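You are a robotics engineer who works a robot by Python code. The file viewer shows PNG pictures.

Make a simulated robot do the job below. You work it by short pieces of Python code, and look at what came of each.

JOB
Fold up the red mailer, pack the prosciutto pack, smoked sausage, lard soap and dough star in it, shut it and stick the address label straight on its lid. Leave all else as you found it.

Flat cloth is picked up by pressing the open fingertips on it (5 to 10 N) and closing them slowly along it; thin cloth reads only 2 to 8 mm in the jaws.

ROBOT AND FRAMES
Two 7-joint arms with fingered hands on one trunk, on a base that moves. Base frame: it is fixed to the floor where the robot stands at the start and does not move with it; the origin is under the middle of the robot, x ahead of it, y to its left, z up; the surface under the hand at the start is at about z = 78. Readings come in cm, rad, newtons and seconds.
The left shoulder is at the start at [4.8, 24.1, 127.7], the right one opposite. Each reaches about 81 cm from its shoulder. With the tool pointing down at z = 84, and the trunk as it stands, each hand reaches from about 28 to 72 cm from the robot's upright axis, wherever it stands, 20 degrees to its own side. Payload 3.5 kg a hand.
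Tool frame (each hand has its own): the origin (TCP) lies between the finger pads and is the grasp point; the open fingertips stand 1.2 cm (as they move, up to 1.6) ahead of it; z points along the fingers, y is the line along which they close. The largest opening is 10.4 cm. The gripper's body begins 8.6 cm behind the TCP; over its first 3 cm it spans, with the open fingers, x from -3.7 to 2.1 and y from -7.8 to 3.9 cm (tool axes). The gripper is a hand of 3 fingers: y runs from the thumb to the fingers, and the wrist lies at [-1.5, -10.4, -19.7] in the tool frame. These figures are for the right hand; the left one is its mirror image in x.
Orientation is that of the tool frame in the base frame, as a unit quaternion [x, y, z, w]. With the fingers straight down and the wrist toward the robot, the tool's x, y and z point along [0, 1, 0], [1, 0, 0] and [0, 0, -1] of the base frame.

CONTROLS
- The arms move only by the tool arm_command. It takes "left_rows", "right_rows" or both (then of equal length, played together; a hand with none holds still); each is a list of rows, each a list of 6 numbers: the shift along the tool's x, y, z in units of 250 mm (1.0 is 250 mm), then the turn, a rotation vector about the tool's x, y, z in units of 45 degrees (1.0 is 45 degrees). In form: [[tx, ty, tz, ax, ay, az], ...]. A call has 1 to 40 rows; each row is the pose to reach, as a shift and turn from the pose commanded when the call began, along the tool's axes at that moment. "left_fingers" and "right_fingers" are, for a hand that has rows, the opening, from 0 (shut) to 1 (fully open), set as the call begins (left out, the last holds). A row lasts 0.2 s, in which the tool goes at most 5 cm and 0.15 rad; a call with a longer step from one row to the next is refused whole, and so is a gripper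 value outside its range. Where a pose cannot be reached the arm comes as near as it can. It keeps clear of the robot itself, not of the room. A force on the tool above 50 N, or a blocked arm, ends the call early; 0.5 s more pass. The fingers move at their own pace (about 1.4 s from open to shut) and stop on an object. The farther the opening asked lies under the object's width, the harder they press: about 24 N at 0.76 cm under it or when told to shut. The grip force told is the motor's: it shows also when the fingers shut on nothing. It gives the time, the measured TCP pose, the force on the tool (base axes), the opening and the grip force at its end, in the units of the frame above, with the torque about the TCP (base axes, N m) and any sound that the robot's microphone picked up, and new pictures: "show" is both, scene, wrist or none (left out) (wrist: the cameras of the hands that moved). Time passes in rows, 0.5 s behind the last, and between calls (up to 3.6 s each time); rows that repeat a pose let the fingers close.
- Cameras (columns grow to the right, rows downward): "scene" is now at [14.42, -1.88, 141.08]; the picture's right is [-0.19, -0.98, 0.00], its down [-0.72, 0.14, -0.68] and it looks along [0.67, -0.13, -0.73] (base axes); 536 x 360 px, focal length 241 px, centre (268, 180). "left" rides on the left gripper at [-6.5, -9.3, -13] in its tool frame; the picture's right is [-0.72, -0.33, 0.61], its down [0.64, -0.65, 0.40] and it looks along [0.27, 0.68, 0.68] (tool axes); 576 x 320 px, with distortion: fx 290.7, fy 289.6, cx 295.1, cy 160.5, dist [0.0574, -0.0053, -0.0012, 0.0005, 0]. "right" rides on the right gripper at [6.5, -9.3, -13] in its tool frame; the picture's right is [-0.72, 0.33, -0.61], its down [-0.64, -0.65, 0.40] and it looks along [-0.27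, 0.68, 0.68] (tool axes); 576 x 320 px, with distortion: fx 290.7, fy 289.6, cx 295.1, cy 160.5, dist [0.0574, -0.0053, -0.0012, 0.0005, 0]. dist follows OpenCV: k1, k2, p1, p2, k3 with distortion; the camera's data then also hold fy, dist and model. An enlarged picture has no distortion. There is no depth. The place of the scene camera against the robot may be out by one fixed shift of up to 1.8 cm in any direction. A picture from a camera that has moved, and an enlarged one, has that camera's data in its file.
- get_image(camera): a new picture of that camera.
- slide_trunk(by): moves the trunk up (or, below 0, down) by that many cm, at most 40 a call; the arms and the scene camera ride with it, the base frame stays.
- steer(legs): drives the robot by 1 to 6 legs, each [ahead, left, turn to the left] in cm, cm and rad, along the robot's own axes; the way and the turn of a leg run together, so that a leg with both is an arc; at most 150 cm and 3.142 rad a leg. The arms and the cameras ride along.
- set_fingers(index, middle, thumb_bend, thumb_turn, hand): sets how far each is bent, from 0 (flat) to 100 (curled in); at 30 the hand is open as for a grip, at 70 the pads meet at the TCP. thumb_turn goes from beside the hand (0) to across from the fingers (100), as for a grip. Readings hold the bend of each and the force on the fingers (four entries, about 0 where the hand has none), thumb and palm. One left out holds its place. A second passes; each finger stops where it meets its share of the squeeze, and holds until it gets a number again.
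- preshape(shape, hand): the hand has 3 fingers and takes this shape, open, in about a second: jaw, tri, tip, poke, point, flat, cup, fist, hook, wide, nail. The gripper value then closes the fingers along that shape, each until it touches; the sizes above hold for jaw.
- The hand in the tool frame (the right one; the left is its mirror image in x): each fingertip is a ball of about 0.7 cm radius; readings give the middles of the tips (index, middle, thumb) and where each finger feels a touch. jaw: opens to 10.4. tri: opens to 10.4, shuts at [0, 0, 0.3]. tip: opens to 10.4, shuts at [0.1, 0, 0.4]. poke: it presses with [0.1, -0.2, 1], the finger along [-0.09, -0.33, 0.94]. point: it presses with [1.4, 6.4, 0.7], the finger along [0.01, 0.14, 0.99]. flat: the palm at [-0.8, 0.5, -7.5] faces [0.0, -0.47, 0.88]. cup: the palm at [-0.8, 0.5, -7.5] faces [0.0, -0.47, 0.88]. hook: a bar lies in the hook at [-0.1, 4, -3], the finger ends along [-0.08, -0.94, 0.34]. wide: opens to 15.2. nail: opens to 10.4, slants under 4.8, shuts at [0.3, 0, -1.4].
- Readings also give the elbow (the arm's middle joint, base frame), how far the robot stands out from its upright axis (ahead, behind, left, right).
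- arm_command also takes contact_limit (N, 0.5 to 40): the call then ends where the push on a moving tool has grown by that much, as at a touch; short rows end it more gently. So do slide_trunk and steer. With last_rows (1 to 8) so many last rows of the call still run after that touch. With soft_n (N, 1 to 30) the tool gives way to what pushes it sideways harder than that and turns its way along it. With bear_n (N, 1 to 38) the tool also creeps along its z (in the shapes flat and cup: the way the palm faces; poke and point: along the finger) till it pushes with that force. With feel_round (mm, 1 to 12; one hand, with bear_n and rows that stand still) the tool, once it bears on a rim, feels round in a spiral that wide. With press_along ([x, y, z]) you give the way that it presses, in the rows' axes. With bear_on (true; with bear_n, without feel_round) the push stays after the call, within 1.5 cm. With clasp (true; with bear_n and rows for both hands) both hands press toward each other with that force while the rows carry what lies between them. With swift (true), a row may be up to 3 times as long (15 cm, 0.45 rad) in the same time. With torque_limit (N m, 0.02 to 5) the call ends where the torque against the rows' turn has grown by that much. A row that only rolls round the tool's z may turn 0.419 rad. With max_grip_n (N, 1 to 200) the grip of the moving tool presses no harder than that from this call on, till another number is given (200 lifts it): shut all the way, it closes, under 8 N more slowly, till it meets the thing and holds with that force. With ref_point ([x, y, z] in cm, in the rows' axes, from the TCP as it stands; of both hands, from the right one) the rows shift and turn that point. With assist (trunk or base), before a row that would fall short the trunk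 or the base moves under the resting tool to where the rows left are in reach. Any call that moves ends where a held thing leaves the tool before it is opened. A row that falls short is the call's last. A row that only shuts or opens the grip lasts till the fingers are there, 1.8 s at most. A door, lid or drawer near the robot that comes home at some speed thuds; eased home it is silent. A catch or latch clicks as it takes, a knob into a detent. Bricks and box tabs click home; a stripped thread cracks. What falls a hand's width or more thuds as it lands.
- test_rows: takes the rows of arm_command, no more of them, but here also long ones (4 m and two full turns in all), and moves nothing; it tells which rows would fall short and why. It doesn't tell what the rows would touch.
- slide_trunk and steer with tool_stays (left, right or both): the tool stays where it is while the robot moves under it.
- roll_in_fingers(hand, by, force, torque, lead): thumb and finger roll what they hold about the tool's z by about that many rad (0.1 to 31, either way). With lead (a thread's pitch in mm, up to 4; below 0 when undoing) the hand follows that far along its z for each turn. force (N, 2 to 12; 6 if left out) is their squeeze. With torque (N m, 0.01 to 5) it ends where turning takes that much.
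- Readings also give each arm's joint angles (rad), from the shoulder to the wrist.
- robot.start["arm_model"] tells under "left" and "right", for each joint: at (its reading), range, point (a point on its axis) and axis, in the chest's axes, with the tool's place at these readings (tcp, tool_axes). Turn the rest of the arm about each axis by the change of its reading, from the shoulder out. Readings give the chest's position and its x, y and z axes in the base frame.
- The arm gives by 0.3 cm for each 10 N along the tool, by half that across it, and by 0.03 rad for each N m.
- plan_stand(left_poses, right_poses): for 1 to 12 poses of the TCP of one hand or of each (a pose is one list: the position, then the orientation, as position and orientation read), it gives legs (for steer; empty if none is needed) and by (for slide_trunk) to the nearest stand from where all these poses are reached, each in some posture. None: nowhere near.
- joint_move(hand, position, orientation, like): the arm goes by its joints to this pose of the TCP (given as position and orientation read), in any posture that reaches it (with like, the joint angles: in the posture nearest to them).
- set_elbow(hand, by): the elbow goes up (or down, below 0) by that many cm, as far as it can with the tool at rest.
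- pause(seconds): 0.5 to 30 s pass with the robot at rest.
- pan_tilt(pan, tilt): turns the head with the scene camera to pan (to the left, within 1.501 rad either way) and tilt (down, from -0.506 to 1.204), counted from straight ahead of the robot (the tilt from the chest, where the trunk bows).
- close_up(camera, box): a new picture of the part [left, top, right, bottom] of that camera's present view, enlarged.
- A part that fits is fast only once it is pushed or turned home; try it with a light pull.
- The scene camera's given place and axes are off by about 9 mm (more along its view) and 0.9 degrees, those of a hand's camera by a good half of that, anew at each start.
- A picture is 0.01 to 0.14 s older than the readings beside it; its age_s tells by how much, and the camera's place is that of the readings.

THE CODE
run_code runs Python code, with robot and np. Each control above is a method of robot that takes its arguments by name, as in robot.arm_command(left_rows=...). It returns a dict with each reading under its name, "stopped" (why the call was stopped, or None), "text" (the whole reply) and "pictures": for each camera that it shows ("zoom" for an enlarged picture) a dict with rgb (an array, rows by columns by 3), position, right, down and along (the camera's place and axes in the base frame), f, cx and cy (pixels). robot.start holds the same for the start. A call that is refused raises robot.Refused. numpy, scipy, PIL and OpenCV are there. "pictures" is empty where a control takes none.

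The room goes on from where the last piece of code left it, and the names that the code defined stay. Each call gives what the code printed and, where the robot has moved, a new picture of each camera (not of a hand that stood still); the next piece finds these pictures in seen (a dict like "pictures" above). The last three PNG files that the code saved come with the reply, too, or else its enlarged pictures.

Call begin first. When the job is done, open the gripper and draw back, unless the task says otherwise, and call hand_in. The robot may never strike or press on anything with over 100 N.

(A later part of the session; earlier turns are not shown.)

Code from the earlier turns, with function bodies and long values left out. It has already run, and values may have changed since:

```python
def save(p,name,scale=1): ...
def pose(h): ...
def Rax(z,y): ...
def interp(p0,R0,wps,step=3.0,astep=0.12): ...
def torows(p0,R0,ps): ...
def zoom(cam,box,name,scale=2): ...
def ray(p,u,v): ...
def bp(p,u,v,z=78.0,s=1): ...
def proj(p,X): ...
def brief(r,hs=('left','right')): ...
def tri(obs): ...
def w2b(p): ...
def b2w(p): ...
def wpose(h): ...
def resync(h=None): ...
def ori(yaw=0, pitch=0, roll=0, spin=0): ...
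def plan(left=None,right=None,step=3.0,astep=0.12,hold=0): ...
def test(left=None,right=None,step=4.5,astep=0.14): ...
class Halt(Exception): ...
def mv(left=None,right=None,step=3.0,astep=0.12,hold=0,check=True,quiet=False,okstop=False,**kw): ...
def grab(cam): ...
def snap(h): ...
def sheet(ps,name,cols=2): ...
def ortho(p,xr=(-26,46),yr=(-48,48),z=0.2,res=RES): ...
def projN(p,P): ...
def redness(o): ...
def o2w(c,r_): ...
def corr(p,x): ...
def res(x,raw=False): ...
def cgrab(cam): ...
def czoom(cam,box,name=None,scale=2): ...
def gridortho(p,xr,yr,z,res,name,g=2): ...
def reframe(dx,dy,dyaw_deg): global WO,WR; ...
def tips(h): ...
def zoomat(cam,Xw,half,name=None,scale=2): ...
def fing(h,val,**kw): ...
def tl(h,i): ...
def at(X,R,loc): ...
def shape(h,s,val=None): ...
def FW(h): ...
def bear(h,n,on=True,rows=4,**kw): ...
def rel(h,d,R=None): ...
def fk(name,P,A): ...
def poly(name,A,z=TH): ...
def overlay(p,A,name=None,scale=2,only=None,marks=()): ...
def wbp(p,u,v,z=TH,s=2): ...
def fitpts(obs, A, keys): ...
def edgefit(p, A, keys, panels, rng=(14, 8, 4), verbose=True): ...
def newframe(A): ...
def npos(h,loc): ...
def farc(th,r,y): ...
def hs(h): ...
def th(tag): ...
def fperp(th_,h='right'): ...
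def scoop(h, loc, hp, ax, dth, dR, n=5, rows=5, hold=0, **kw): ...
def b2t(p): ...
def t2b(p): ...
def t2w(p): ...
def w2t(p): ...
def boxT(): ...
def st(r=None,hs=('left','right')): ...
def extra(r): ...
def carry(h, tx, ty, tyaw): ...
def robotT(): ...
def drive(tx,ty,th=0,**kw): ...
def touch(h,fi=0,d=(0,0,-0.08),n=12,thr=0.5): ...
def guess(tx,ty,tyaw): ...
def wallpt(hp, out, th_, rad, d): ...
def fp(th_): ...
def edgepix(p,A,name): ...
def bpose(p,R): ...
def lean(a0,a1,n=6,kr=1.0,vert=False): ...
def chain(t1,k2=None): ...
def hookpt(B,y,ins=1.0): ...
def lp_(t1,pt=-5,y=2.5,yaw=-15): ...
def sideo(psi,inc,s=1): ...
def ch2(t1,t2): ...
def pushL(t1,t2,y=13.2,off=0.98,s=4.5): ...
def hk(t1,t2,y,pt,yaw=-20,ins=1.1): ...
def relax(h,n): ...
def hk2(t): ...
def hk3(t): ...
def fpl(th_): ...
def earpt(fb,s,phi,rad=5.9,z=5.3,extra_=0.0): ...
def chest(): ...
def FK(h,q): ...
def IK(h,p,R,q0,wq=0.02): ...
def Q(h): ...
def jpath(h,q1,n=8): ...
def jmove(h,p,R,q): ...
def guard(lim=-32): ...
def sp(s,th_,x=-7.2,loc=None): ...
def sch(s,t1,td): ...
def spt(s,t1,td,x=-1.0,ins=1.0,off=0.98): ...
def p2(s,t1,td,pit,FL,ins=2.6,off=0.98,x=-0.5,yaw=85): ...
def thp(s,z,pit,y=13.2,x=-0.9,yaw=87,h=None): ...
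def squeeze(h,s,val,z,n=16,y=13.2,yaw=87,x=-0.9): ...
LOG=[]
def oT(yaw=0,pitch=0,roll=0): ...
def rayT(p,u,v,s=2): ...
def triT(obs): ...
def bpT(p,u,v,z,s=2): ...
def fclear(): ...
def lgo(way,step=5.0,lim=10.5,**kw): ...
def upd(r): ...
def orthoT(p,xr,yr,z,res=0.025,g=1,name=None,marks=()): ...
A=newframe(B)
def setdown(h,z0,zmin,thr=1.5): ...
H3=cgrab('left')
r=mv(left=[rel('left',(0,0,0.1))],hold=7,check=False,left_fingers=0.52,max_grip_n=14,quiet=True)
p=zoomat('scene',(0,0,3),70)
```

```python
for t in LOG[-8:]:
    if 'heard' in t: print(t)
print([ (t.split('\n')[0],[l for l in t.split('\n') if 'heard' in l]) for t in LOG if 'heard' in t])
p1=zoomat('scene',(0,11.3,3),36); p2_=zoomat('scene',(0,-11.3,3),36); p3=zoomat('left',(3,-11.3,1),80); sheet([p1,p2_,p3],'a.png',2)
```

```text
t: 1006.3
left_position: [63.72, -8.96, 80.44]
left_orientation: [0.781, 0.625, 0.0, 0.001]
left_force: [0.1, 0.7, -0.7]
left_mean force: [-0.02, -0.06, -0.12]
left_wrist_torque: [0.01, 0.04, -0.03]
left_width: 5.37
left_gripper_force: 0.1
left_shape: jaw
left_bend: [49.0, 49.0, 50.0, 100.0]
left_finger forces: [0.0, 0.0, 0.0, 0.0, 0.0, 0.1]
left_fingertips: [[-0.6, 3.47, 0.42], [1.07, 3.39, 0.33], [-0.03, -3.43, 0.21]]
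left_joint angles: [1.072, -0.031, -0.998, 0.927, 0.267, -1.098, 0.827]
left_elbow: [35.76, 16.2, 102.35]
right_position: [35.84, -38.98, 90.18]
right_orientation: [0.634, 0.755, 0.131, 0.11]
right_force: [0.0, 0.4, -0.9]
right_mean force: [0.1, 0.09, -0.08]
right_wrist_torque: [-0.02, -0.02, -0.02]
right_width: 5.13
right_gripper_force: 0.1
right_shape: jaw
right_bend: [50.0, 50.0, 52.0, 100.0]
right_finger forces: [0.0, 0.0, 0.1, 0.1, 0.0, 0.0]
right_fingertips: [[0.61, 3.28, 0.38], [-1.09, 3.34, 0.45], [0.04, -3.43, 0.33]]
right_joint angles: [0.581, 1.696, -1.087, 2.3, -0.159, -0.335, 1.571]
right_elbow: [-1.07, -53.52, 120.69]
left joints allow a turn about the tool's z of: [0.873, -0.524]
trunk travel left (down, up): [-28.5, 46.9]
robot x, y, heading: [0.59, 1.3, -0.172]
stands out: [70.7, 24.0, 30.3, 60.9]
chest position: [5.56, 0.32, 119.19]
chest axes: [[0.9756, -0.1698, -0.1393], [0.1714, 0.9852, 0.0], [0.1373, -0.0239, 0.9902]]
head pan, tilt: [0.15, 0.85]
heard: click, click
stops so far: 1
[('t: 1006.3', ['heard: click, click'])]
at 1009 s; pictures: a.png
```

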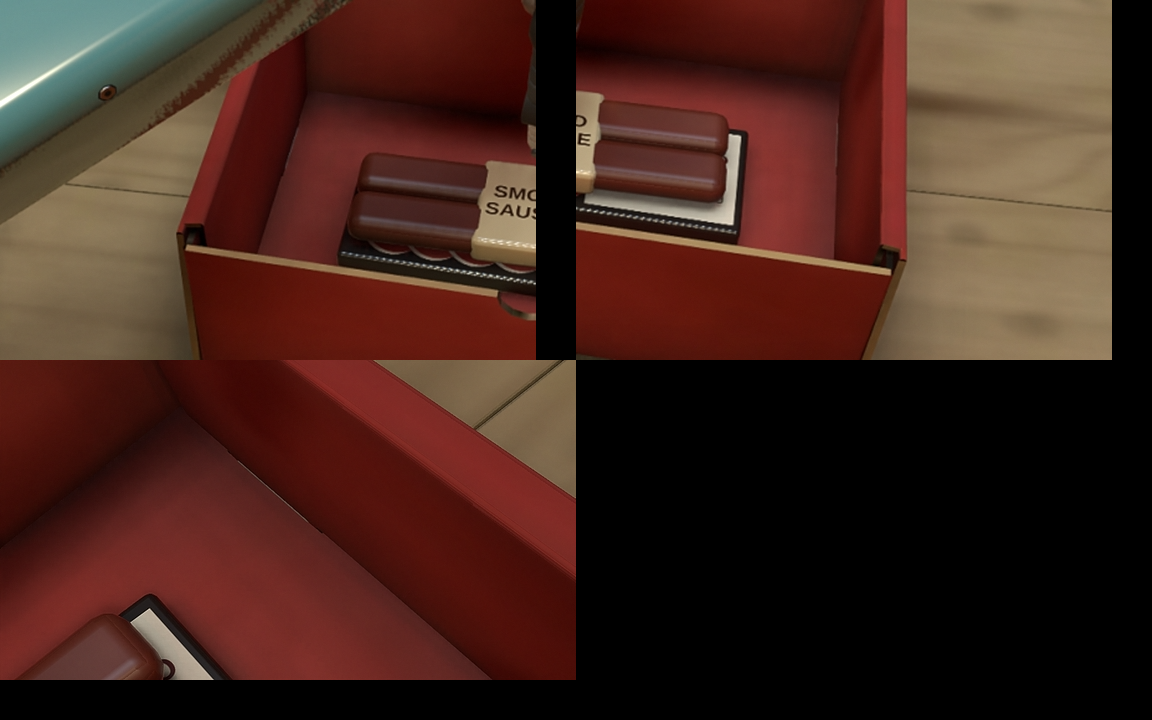

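```python
r=mv(left=[((-3.5,0.1,12),ori(0,-4))],hold=5,left_fingers=0.0,max_grip_n=14,quiet=True)
for z in (6,3.5,2.3,1.65):
    r=mv(left=[((-3.5,0.1,z),None)],step=1.0,quiet=True); print(z,r['left_finger forces'],FW('left').round(1))
print(tips('left').round(2))
for x in (-2.5,-1.5,-0.5):
    r=mv(left=[((x,0.1,1.65),None)],step=0.35,quiet=True); print(x,r['left_finger forces'],r['left_touch'])
p=zoomat('scene',(0,0,3),70); save(p,'a.png',2)
```

```text
6 [0.1, 0.2, 0.1, 0.0, 0.0, 0.1] [-0.1  0.1 -0.3]
3.5 [0.1, 0.0, 0.1, 0.0, 0.0, 0.0] [-0.3  0.8  0.7]
2.3 [0.0, 0.5, 0.0, 0.0, 0.0, 0.0] [-0.7 -0.3  0. ]
1.65 [0.0, 0.8, 0.0, 0.0, 0.1, 0.0] [-0.6  0.1 -0.4]
[[-3.45 -0.75  1.44]
 [-3.48  1.13  1.48]
 [-3.84  0.07  1.63]]
-2.5 [0.0, 0.3, 0.0, 0.1, 0.0, 0.1] [None, [1.21, 2.68, -0.94], None]
-1.5 [0.0, 0.2, 0.1, 0.0, 0.0, 0.0] [None, [1.25, 2.7, -0.92], None]
-0.5 [0.0, 0.4, 0.1, 0.0, 0.1, 0.0] [None, [1.19, 2.69, -0.86], None]
at 1018 s; pictures: scene, left, a.png
```

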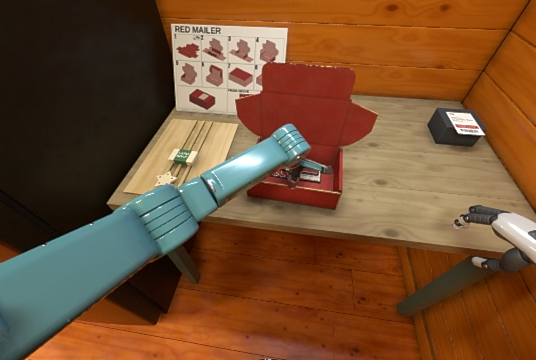

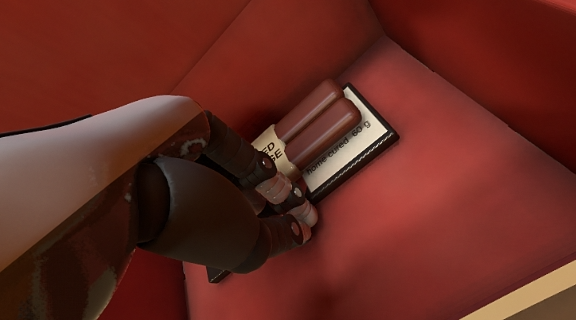

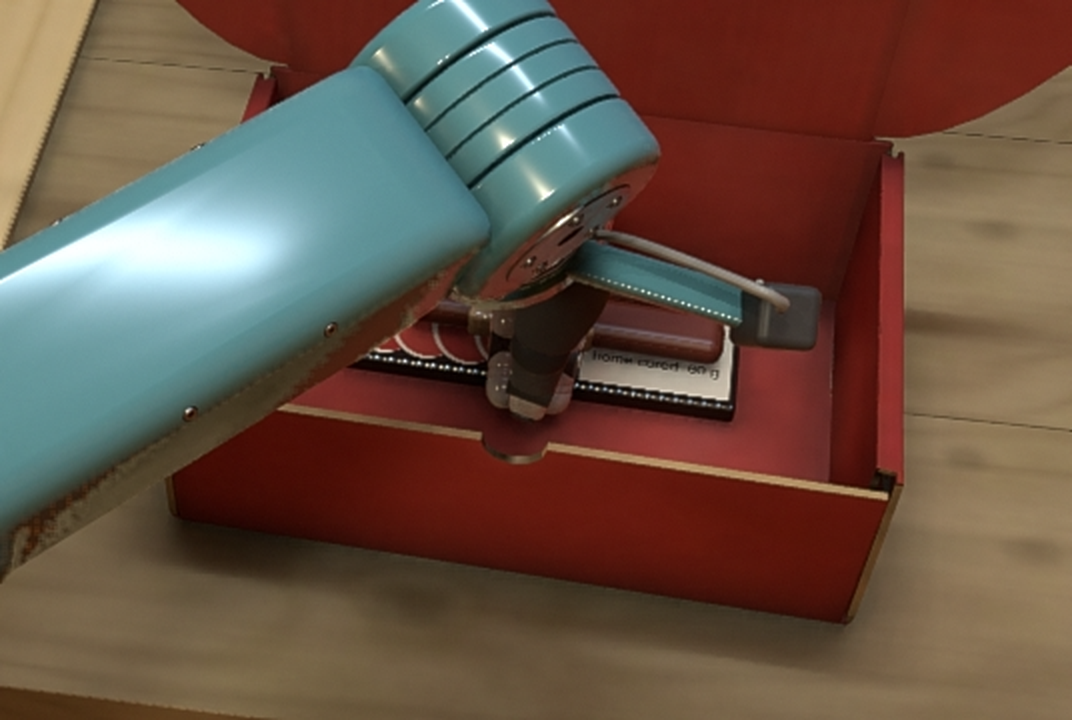

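```python
r=mv(left=[((0.55,0.1,1.65),None)],step=0.35,quiet=True); print(r['left_finger forces'])
mv(left=[((-1.2,0.1,2.2),None),((-1.5,0.1,13),ori(0,0))],quiet=True)
K=cgrab('left'); gridortho(K,(-9,9),(-13,13),1.2,0.03,'b.png',g=1)
lgo([((-1.5,14,13.5),ori(0,0)),(t2w([14,48,13.5]),oT(0,0)),(t2w([18.3,55.3,11]),oT(-2,0))],step=6,left_fingers=0.6)
H4=cgrab('left'); o=orthoT(H4,(10,28),(44,66),3.5,0.03,name='a.png')
```

```text
[0.0, 0.3, 0.1, 0.0, 0.1, 0.1]
  **  1020.6 heard: click, click
t 1027.6 stopped: None
  l [ 1.1  35.79 11.03] dp [ 0.09 -0.2   0.03] da 0.2 F [ 0.1 -0.1 -0.1] w 6.11 ff [0.0, 0.0, 0.0, 0.1, 0.0, 0.0] elbT [-20.  62.  29.]
  T [18.4 55.1 11. ] [ 1.1   0.73 -0.8   1.19  0.89 -1.06  0.24] clear [27, 23, 20, 17, 14, 12, 12, 12]
at 1028 s; pictures: scene, left, b.png, a.png
```

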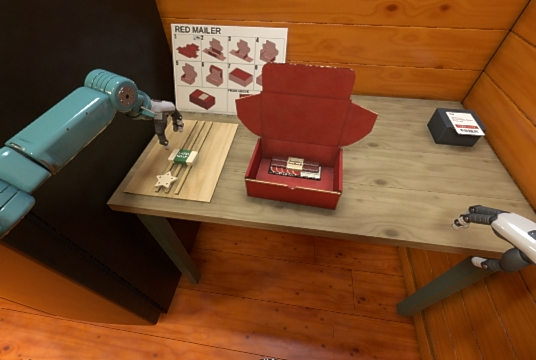

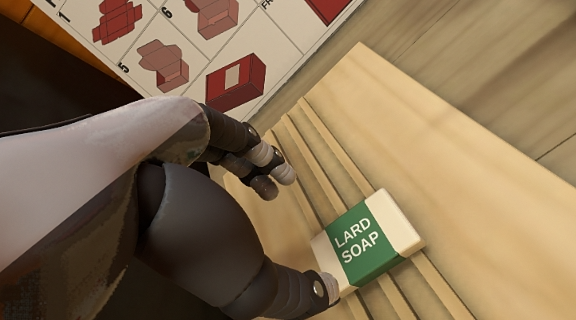

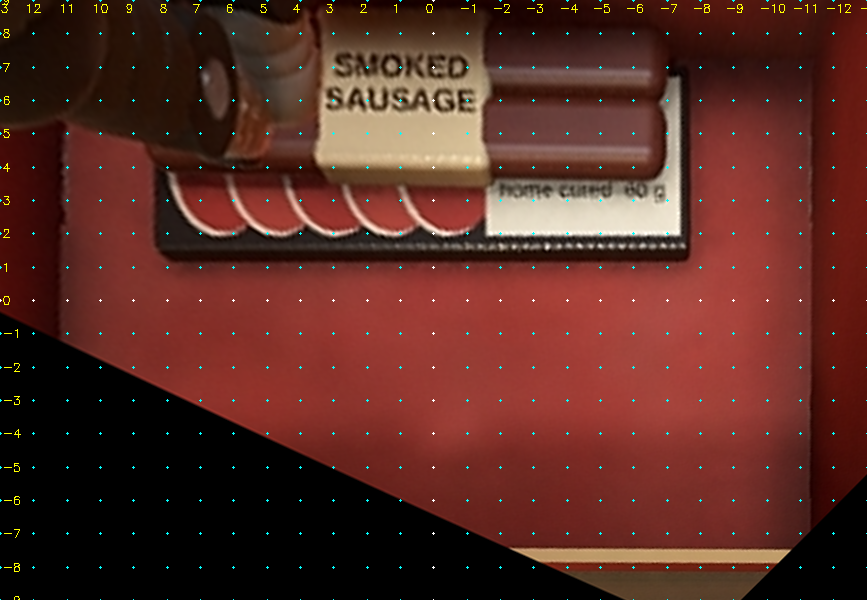

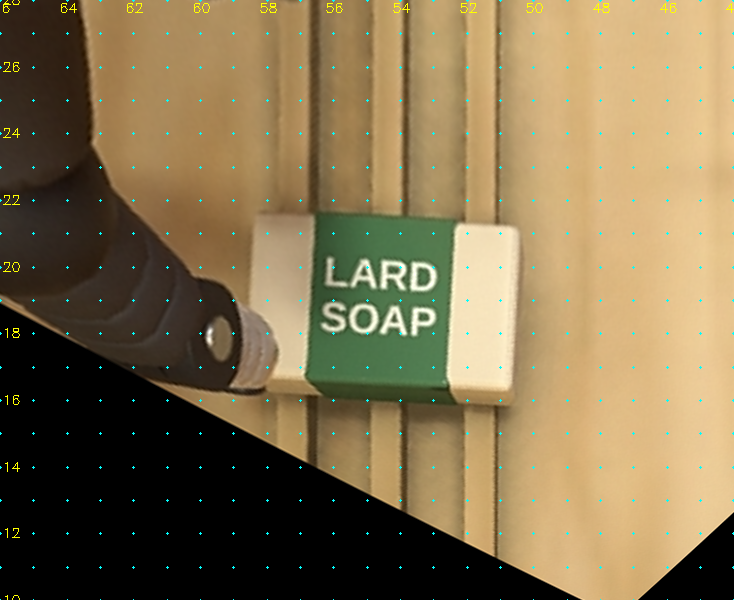

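```python
r=mv(left=[(t2w([19.0,54.4,7]),oT(-2.3,0)),(t2w([19.0,54.4,3.2]),None)],left_fingers=0.62,step=1.0,hold=2,quiet=True); print(r['left_finger forces'],fclear())
r=mv(left=[(None,None)],hold=9,check=False,left_fingers=0.3,max_grip_n=8); print(r['left_touch'],w2t(tips('left')).round(2))
r=mv(left=[rel('left',(0,0,3))],step=0.6,hold=2,check=False); print(r['left_touch'])
p=czoom('left',[200,100,480,320],'a.png',2)
```

```text
[0.0, 0.0, 0.1, 0.1, 0.1, 0.0] 15.056377739068447
t 1032.8 stopped: None
  l [ 1.71 34.98  3.34] dp [-0.05 -0.15  0.14] da 0.2 F [0.6 0.3 0.1] w 4.59 ff [4.4, 3.0, 0.0, 0.0, 7.4, 0.1] elbT [-19.  59.  27.]
[[-0.61, 2.52, 0.37], [1.15, 2.52, 0.42], [-0.02, -2.45, 0.39]] [[21.86 53.52  2.92]
 [21.97 55.18  2.95]
 [15.86 54.39  3.08]]
t 1034.3 stopped: None
  l [ 1.73 34.96  6.26] dp [-0.03 -0.17  0.06] da 0.2 F [-0.1  0.8 -0.5] w 4.57 ff [4.5, 3.2, 0.0, 0.0, 7.6, 0.0] elbT [-19.  60.  27.]
[[-0.66, 2.5, 0.32], [1.13, 2.48, 0.39], [-0.1, -2.39, 0.3]]
at 1034 s; pictures: scene, left, a.png
```

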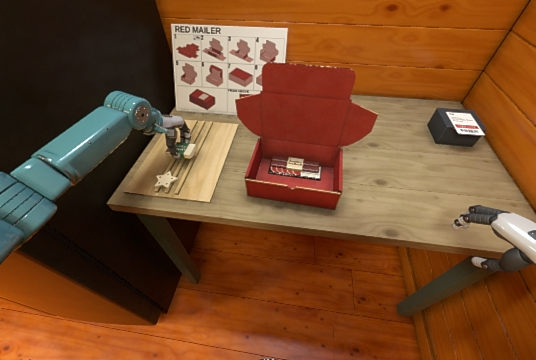

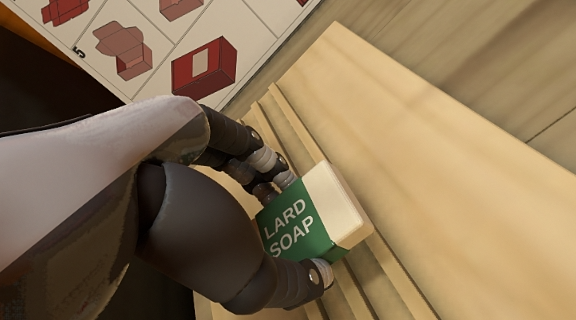

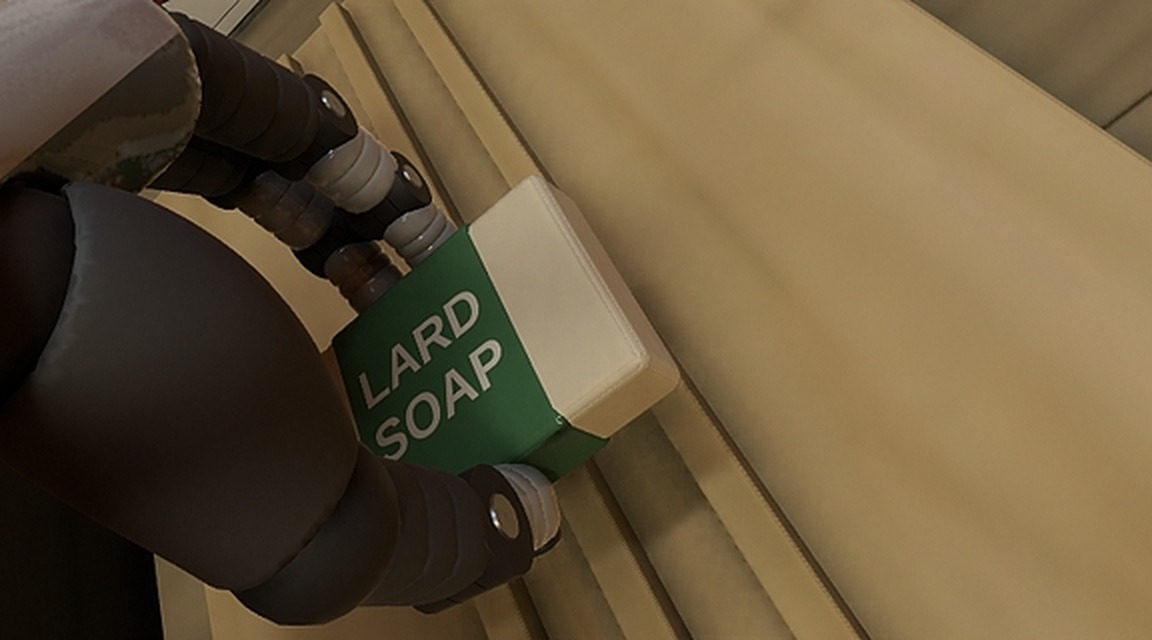

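```python
lgo([(t2w([17.5,52,13.5]),oT(0,0)),(t2w([14,45,13.5]),oT(0,0)),((-1.5,14,13.5),ori(0,0)),((-2.3,-4.3,13.5),ori(0,0))],step=4.5)
setdown('left',2.4,1.3)
r=mv(left=[rel('left',(0,0,0.05))],hold=7,check=False,left_fingers=0.53,max_grip_n=14,quiet=True); print(r['left_finger forces'],r['left_width'])
lgo([((-2.2,-4.3,6),None),((-1.8,-4.3,12),None)],step=4)
p=zoomat('scene',(0,0,3),70); save(p,'a.png',2)
```

```text
t 1044.7 stopped: None
  l [-2.41 -4.32 13.51] dp [-0.11 -0.02  0.01] da 0.1 F [ 0.6 -1.6 -0.5] w 4.57 ff [4.4, 3.2, 0.1, 0.1, 7.6, 0.1] elbT [-13.  40.  28.]
  T [12.8 15.2 13.5] [ 1.22 -0.02 -1.06  1.25  0.39 -1.46  0.95] clear [13, 12, 13, 13, 15, 17, 20, 22, 25, 28, 31, 34]
set down at [-2.28 -4.33  1.9 ] dF 2.4 [4.5, 3.6, 0.1, 0.1, 7.8, 0.0]
[0.0, 1.5, 0.0, 0.0, 0.0, 0.1] 5.45
t 1057.0 stopped: None
  l [-1.91 -4.31 12.2 ] dp [-0.11 -0.01  0.2 ] da 0.1 F [-0.3  0.1 -0.5] w 5.44 ff [0.0, 0.1, 0.0, 0.0, 0.0, 0.0] elbT [-12.  41.  30.]
  T [13.3 15.2 12.2] [ 1.31  0.02 -1.24  1.2   0.52 -1.36  1.06] clear [34, 34, 33, 33]
at 1057 s; pictures: scene, left, a.png
```

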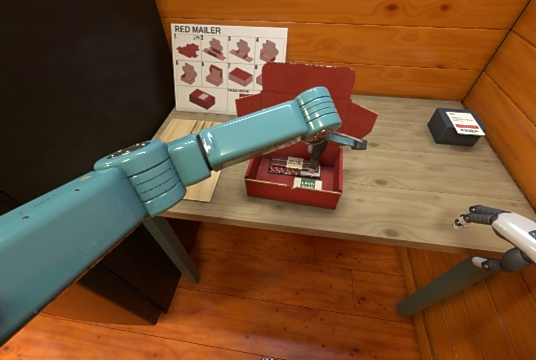

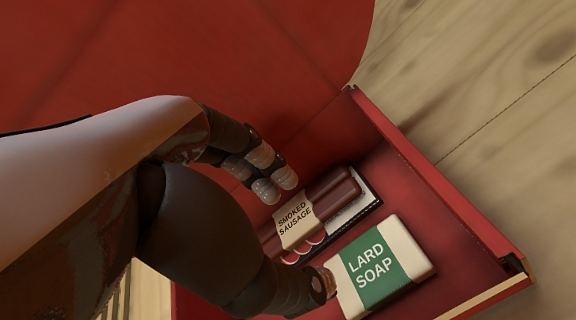

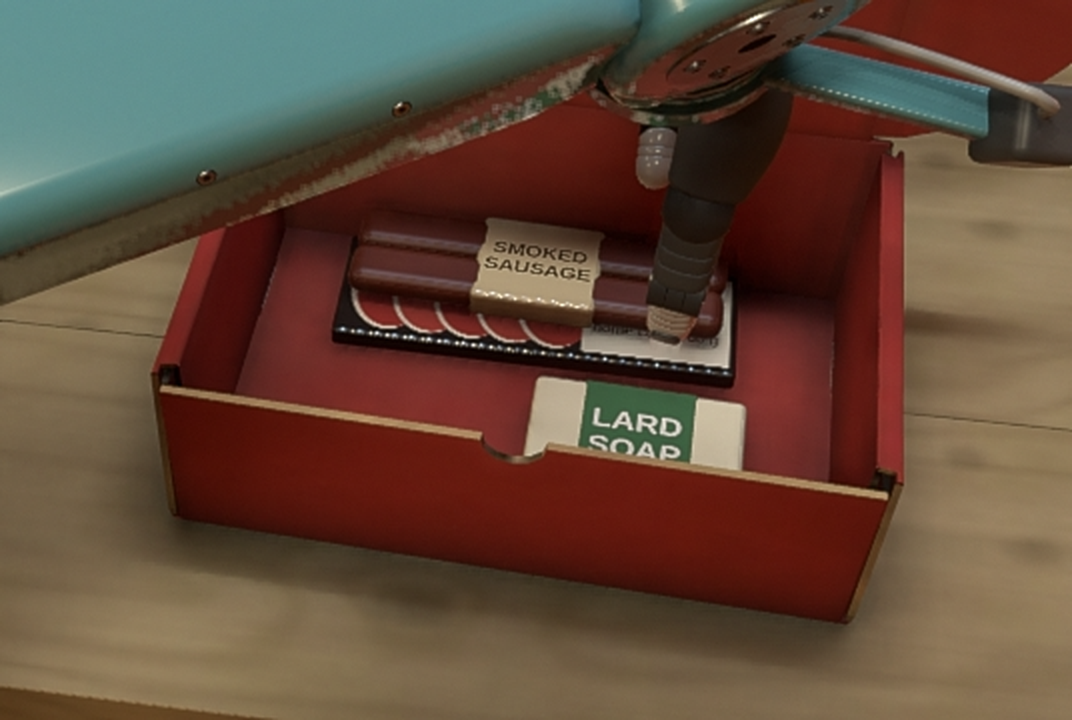

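```python
lgo([((-2,0,13.5),ori(0,0))])
drive(-56,18.5)
lgo([(t2w([6,40,13.5]),oT(0,0)),(t2w([7.5,57,10]),oT(0,0))],step=6,left_fingers=0.65)
H5=cgrab('left'); o=orthoT(H5,(2,16),(48,64),2.8,0.02,name='a.png')
```

```text
t 1057.8 stopped: None
  l [-2.01 -0.03 13.76] dp [-0.01 -0.03  0.26] da 0.1 F [-0.1  0.5 -0.2] w 5.44 ff [0.0, 0.0, 0.0, 0.1, 0.0, 0.0] elbT [-12.  45.  30.]
  T [13.4 19.5 13.8] [ 1.3   0.15 -1.2   1.35  0.55 -1.41  1.03] clear [29]
t 1059.2 stopped: None
  l [-10.56  -1.    13.72] dp [0. 0. 0.] da 0.0 F [-0.4 -0.5  0.5] w 5.44 ff [0.0, 0.0, 0.0, 0.0, 0.1, 0.1] elbT [-21.  44.  30.]
  r [-28.17 -35.96  12.2 ] dp [0. 0. 0.] da 0.0 F [0.4 0.3 1.1] w 5.13 ff [0.0, 0.0, 0.0, 0.0, 0.1, 0.0] elbT [-48. -36.  43.]
robot (array([-55.97,  18.35]), np.float64(-0.09765979267891449))
t 1065.4 stopped: None
  l [-9.83 37.24  9.85] dp [ 0.03  0.1  -0.15] da 0.2 F [0.7 0.1 0. ] w 6.5 ff [0.1, 0.0, 0.0, 0.1, 0.1, 0.1] elbT [-31.  64.  31.]
  T [ 7.5 57.1  9.8] [ 1.13  0.88 -0.99  1.27  0.98 -0.96  0.36] clear [26, 22, 19, 17, 16, 14, 12]
at 1065 s; pictures: scene, right, left, a.png
```

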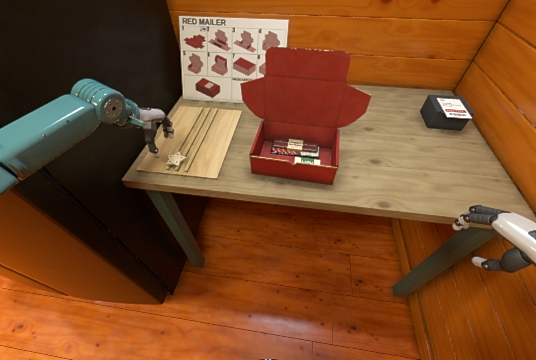

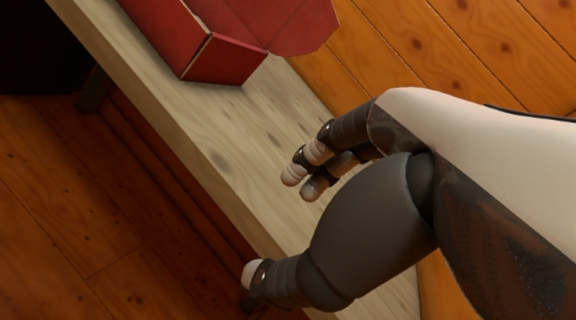

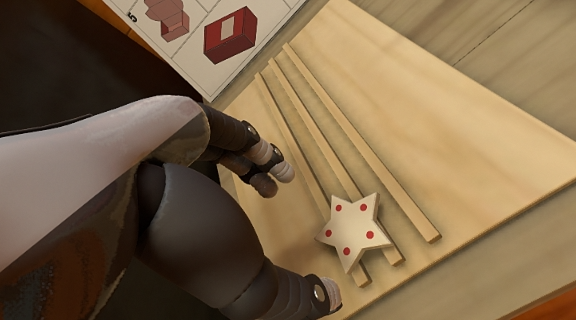

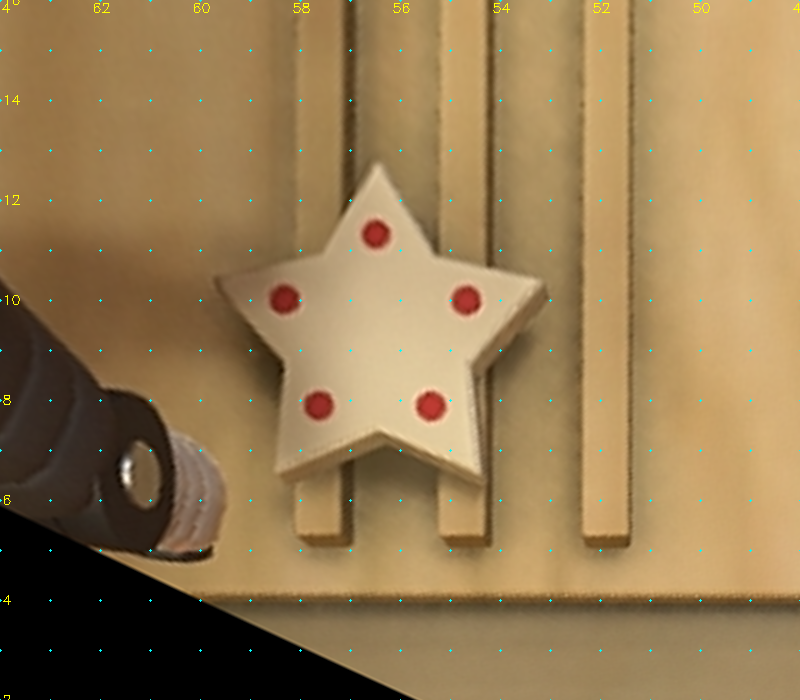

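```python
r=mv(left=[(t2w([9.7,56.1,6]),oT(0,0)),(t2w([9.7,56.1,3.2]),None)],left_fingers=0.72,step=1.0,hold=2,quiet=True); print(r['left_finger forces'],fclear(),w2t(tips('left')).round(2))
r=touch('left',d=(0,0,-0.1),n=7,thr=0.5)
r=mv(left=[rel('left',(0,0,0.06))],hold=14,check=False,left_fingers=0.3,max_grip_n=6); print(r['left_touch'],w2t(tips('left')).round(2))
p=czoom('left',[200,100,480,320],'a.png',2)
```

```text
[0.1, 0.0, 0.1, 0.0, 0.1, 0.0] 14.305672250884614 [[14.11 55.56  2.67]
 [14.06 57.35  2.66]
 [ 5.17 56.23  2.78]]
left touch after 3 [-3.11 36.04  2.56] [0.0, 1.6, 0.0, 0.0, 0.1, 0.1] [None, [1.31, 4.43, 1.22], None] [-0.62  4.42  0.42]
t 1073.1 stopped: None
  l [-7.48 36.46  2.95] dp [ 0.14  0.11 -0.01] da 0.3 F [ 0.5 -0.4  1.6] w 4.23 ff [5.7, 2.4, 0.0, 0.1, 4.9, 0.0] elbT [-28.  60.  28.]
[[-0.62, 2.64, 0.81], [0.68, 2.39, 0.39], [0.02, -2.48, 0.33]] [[12.51 55.6   2.53]
 [12.53 57.34  2.56]
 [ 6.73 56.21  2.63]]
at 1073 s; pictures: scene, left, a.png
```

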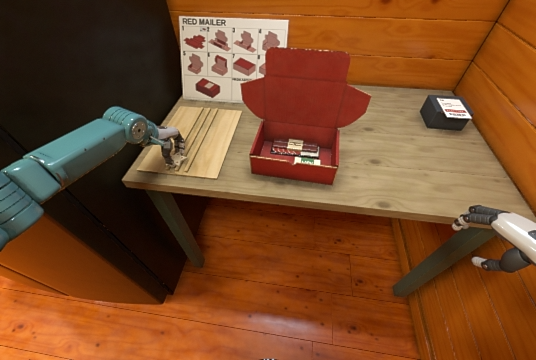

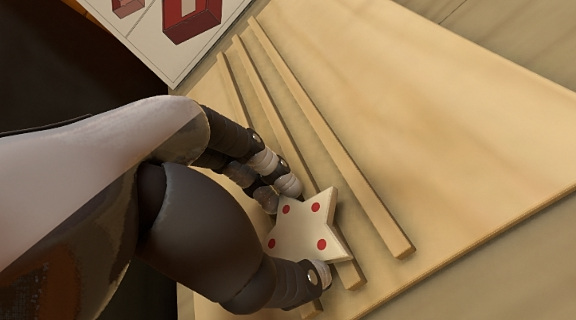

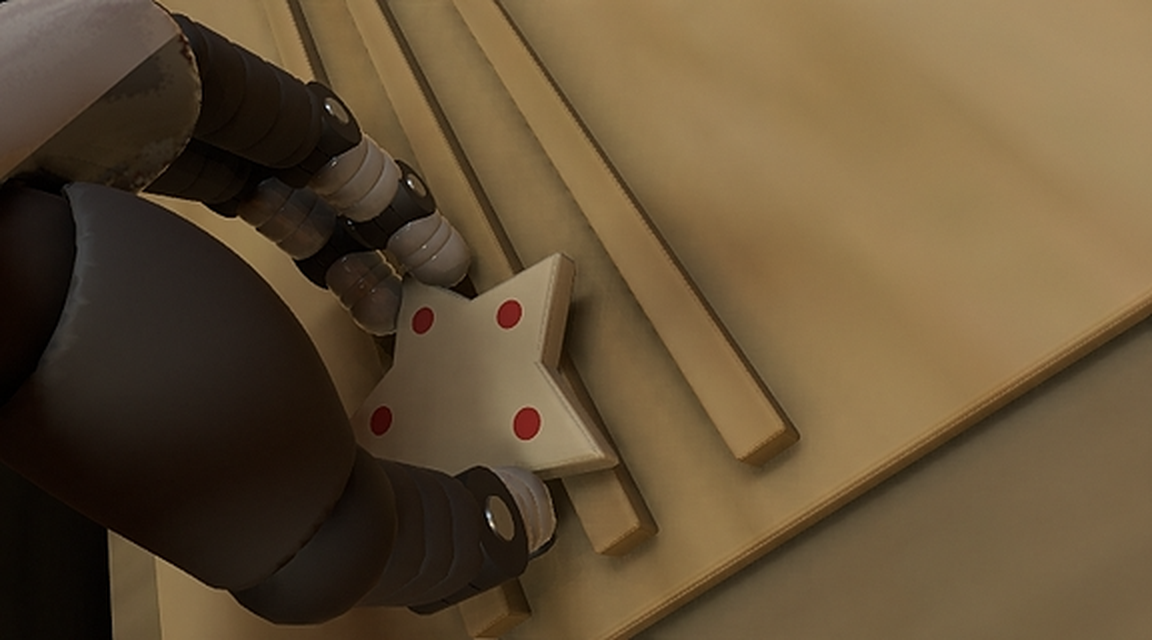

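```python
r=mv(left=[rel('left',(0,0,2))],step=0.5,hold=2,check=False); print(r['left_touch'])
assert r['left_width']>3.5 and r['left_finger forces'][4]>2
lgo([(t2w([9.7,54,13.5]),oT(0,0)),(t2w([6,38,13.5]),oT(0,0)),((-9,6,13.5),ori(0,0))],step=4.5)
drive(-47.5,18.5)
lgo([((-2.4,4.8,13.5),ori(0,0))])
setdown('left',2.0,1.0)
r=mv(left=[rel('left',(0,0,0.1))],hold=7,check=False,left_fingers=0.52,max_grip_n=14,quiet=True); print(r['left_finger forces'],r['left_width'])
lgo([((-2.3,4.8,6),None),((-2,4.8,13),None),((-3,16,15),ori(-10,5))],step=4)
p=zoomat('scene',(0,0,3),70); save(p,'a.png',2)
```

```text
t 1074.4 stopped: None
  l [-7.64 36.46  4.95] dp [-0.02  0.11 -0.01] da 0.0 F [0.4 0.4 0. ] w 4.21 ff [3.4, 2.4, 0.0, 0.1, 5.3, 0.0] elbT [-28.  61.  29.]
[[-0.18, 2.35, 0.42], [0.66, 2.49, 0.45], [0.02, -2.62, 0.32]]
t 1082.3 stopped: None
  l [-9.02  5.97 13.46] dp [-0.02 -0.03 -0.04] da 0.3 F [-0.7  0.7 -1.1] w 4.18 ff [3.7, 2.8, 0.0, 0.0, 5.5, 0.1] elbT [-22.  49.  30.]
  T [ 6.7 25.8 13.5] [ 1.28  0.31 -1.16  1.39  0.61 -1.35  0.92] clear [14, 14, 15, 16, 17, 18, 20, 22, 25]
t 1083.7 stopped: None
  l [-0.49  6.82 13.38] dp [0. 0. 0.] da 0.0 F [-0.3 -0.7 -0.8] w 4.18 ff [3.7, 2.8, 0.1, 0.1, 5.3, 0.1] elbT [-13.  49.  30.]
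  r [-19.51 -35.34  12.06] dp [0. 0. 0.] da 0.0 F [ 0.   0.  -0.1] w 5.13 ff [0.0, 0.1, 0.0, 0.1, 0.0, 0.0] elbT [-40. -36.  42.]
robot (array([-47.18,  18.58]), np.float64(-0.15495557219199685))
t 1084.3 stopped: None
  l [-2.34  4.66 13.48] dp [ 0.06 -0.14 -0.02] da 0.2 F [-0.2 -0.4 -0.9] w 4.17 ff [3.6, 2.8, 0.0, 0.0, 5.4, 0.1] elbT [-13.  49.  29.]
  T [13.3 24.2 13.5] [ 1.26  0.29 -1.17  1.47  0.57 -1.41  0.98] clear [25]
set down at [-2.5   4.77  1.51] dF 6.0 [5.6, 3.1, 0.0, 0.0, 8.3, 0.1]
[0.6, 0.7, 0.1, 0.1, 1.5, 0.0] 4.83
t 1099.6 stopped: None
  l [-3.17 15.92 15.11] dp [-0.17 -0.08  0.11] da 0.2 F [-0.   0.1  0. ] w 5.31 ff [0.1, 0.0, 0.0, 0.0, 0.0, 0.1] elbT [-18.  60.  30.]
  T [13.1 35.5 15.1] [ 1.2   0.67 -1.08  1.7   0.73 -1.19  0.72] clear [26, 26, 25, 25, 21, 18, 14]
at 1100 s; pictures: scene, right, left, a.png
```

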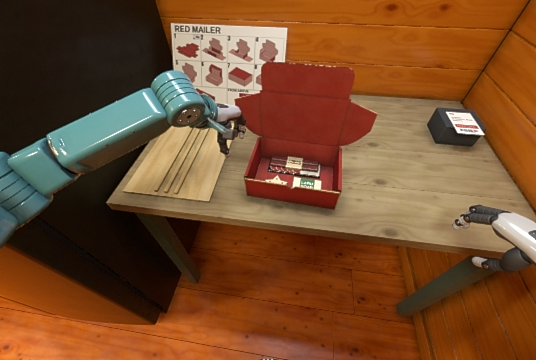

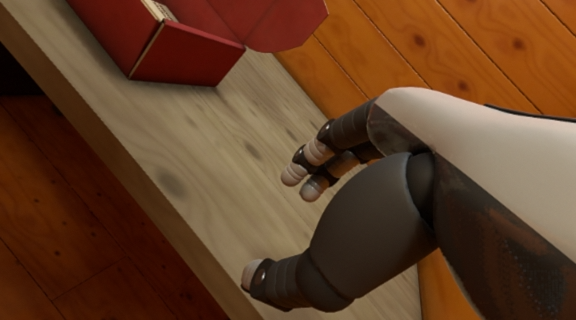

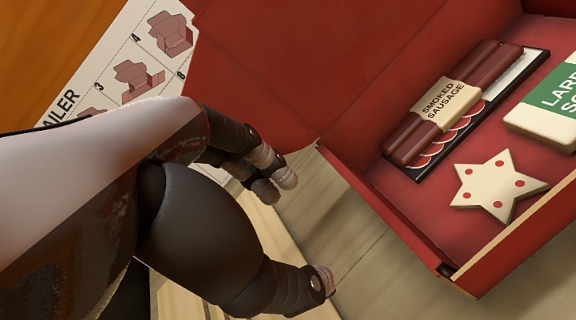

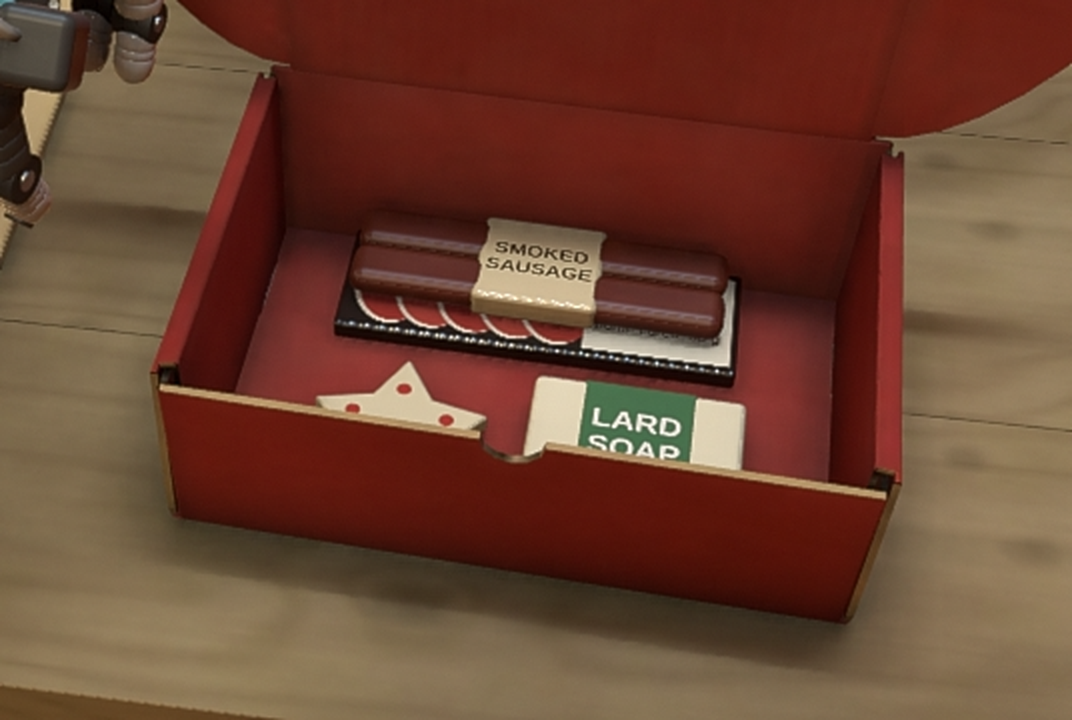

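```python
K=cgrab('left'); gridortho(K,(-9,9),(-13,13),1.2,0.03,'b.png',g=1)
r=upd(robot.pan_tilt(pan=0.0,tilt=0.8))
mv(left=[((-7,14,13),ori(-20,10))],quiet=True,left_fingers=0.0); print(fclear())
p=zoomat('scene',(3,0,15),110); B=edgefit(p,A,['pose','lid','front'],['front','sideR','dustR','dustL','tuck'],rng=(8,5,3)); overlay(p,B,'a.png',2)
```

```text
12.508556387413794
{'pose': [-0.02, 0.09, -0.23], 'lid': 3.42, 'front': 84.98} n 154 med 0.46
at 1102 s; pictures: scene, left, b.png, a.png
```

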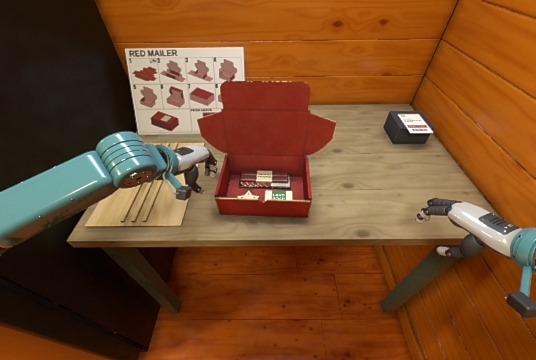

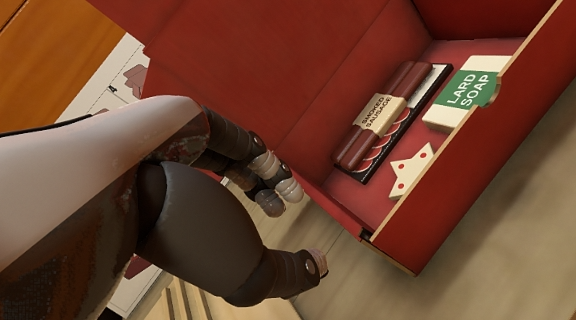

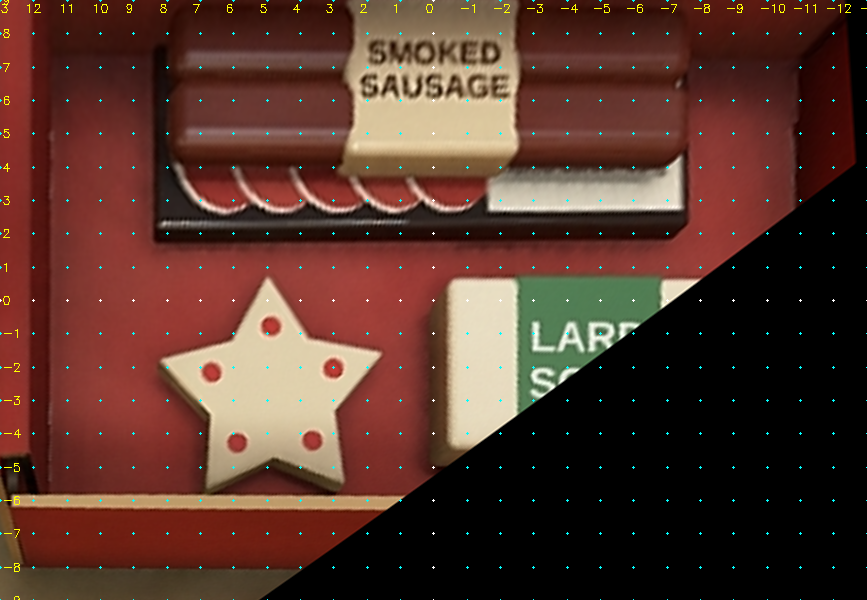

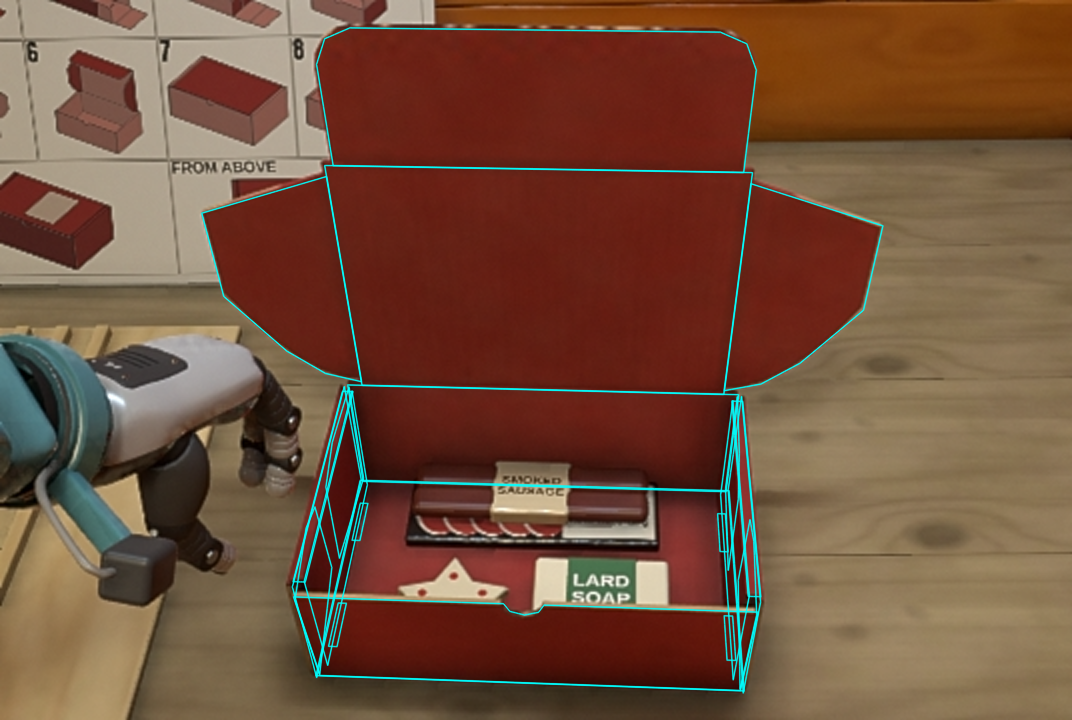

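```python
A=newframe(B); resync()
def LB(lam,phi=None,dL=None,dR=None):
    B={**A,'lid':lam+90-A['back']}
    if phi is not None: B['tuck']=phi
    if dL is not None: B['dustL']=dL
    if dR is not None: B['dustR']=dR
    return B
def tkp(lam,phi,r=6.1,y=-3.0,h=0.125): return fk('tuck',[(31.25+r,y,h)],LB(lam,phi))[0]
PC=np.array([0,0,0.35])
TK=[(0.4,0,5),(7,3,18),(13,7,30),(15,15,40),(16,25,48),(16,35,55),(15,48,62),(14,62,68),(13,76,74),(12,90,80)]
tkw=[at(tkp(l,f),ori(4,p),PC) for l,f,p in TK]
for (l,f,p),w in zip(TK,tkw): print(l,f,p,w[0].round(1))
pre=[((-6,-22,22),ori(15,15)),((-2,-8,34),ori(4,10)),(tkw[0][0]+[0,0,4],tkw[0][1])]
drive(-43.5,18.6); guard()
print(test(right=pre+tkw)); print(fclear())
```

```text
0.4 0 5 [ 8.2 -3.  30. ]
7 3 18 [ 5.4 -3.  29.8]
13 7 30 [ 2.7 -3.  29.2]
15 15 40 [ 1.2 -3.  28.6]
16 25 48 [-0.1 -3.  27.8]
16 35 55 [-0.9 -3.  27. ]
15 48 62 [-1.3 -3.  26. ]
14 62 68 [-1.6 -3.  24.8]
13 76 74 [-1.5 -3.  23.4]
12 90 80 [-1.2 -3.  22.1]
t 1104.5 stopped: None
  l [-3.55 13.92 13.1 ] dp [0. 0. 0.] da 0.0 F [-0.1 -0.9  0.1] w 0.01 ff [0.1, 0.1, 0.0, 0.0, 0.0, 0.0] elbT [-17.  62.  28.]
  r [-15.64 -35.32  12.23] dp [0. 0. 0.] da 0.0 F [-0.3 -0.4  0.3] w 5.13 ff [0.0, 0.0, 0.0, 0.1, 0.1, 0.1] elbT [-36. -36.  42.]
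robot (array([-43.96,  18.21]), np.float64(-0.2695471312181616))
elbow in -35.50214190697185 [-39.64 -35.53  36.66]
every row is in reach
11.866816141835258
at 1107 s; pictures: scene, right, left
```

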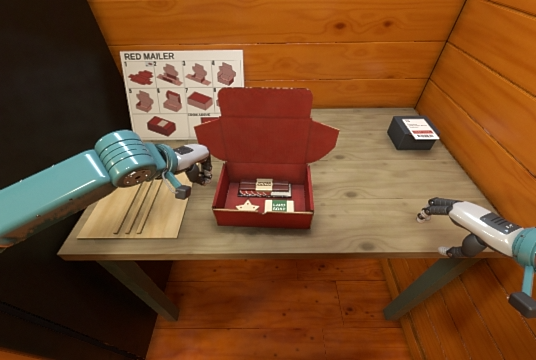

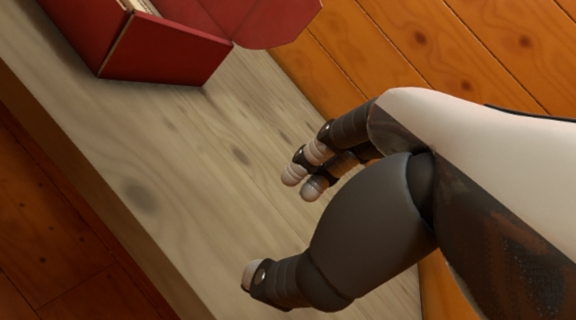

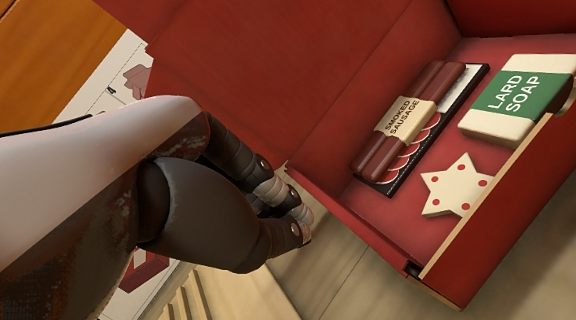

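```python
lgo([at((-4.5,11.85,11),ori(-3,0),(0.15,0,0.35)),at((-4.5,11.85,9.7),ori(-3,0),(0.15,0,0.35))],step=2)
r=bear('left',9,rows=4); print(tips('left').round(2))
mv(right=pre,right_fingers=0.35); print(Q('right'))
mv(right=tkw[:1],step=1.0); print(tips('right').round(2))
p=cgrab('right'); overlay(p,A,'a.png',2,only=['lid','tuck','dustL','dustR'])
```

```text
t 1109.4 stopped: None
  l [-4.62 11.73  9.89] dp [-0.12  0.03 -0.16] da 0.2 F [ 0.6  0.  -0.5] w 0.01 ff [0.0, 0.0, 0.1, 0.0, 0.1, 0.0] elbT [-14.  57.  26.]
  T [11.5 31.5  9.9] [ 1.09  0.58 -1.11  1.81  0.56 -1.38  0.96] clear [14, 17, 17]
  **  1110.6 heard: click, click
t 1110.6 stopped: None
  l [-4.51 11.73  9.69] dp [-0.04  0.    0.26] da 0.4 F [-2.5  0.   8.8] w 0.01 ff [0.0, 0.0, 0.0, 0.1, 0.0, 0.0] elbT [-14.  57.  26.]
  >> heard: click, click
[[-4.25 11.19  9.33]
 [-4.38 12.91  9.44]
 [-4.92 11.89  9.61]]
t 1115.0 stopped: None
  r [ 7.96 -3.06 33.96] dp [-0.26 -0.05 -0.03] da 0.2 F [0.6 0.1 0. ] w 3.64 ff [0.1, 0.0, 0.0, 0.0, 0.0, 0.1] elbT [-8. -6. 51.]
[ 2.06  0.1  -1.78  1.04  1.35 -1.16  1.01]
t 1116.2 stopped: None
  r [ 8.19 -3.06 30.03] dp [-0.03 -0.06  0.04] da 0.1 F [0.2 0.1 0.7] w 3.64 ff [0.1, 0.0, 0.0, 0.0, 0.0, 0.0] elbT [-7. -6. 49.]
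[[10.67 -2.33 29.86]
 [10.73 -3.91 29.84]
 [ 5.58 -3.18 29.46]]
at 1116 s; pictures: scene, right, left, a.png
```

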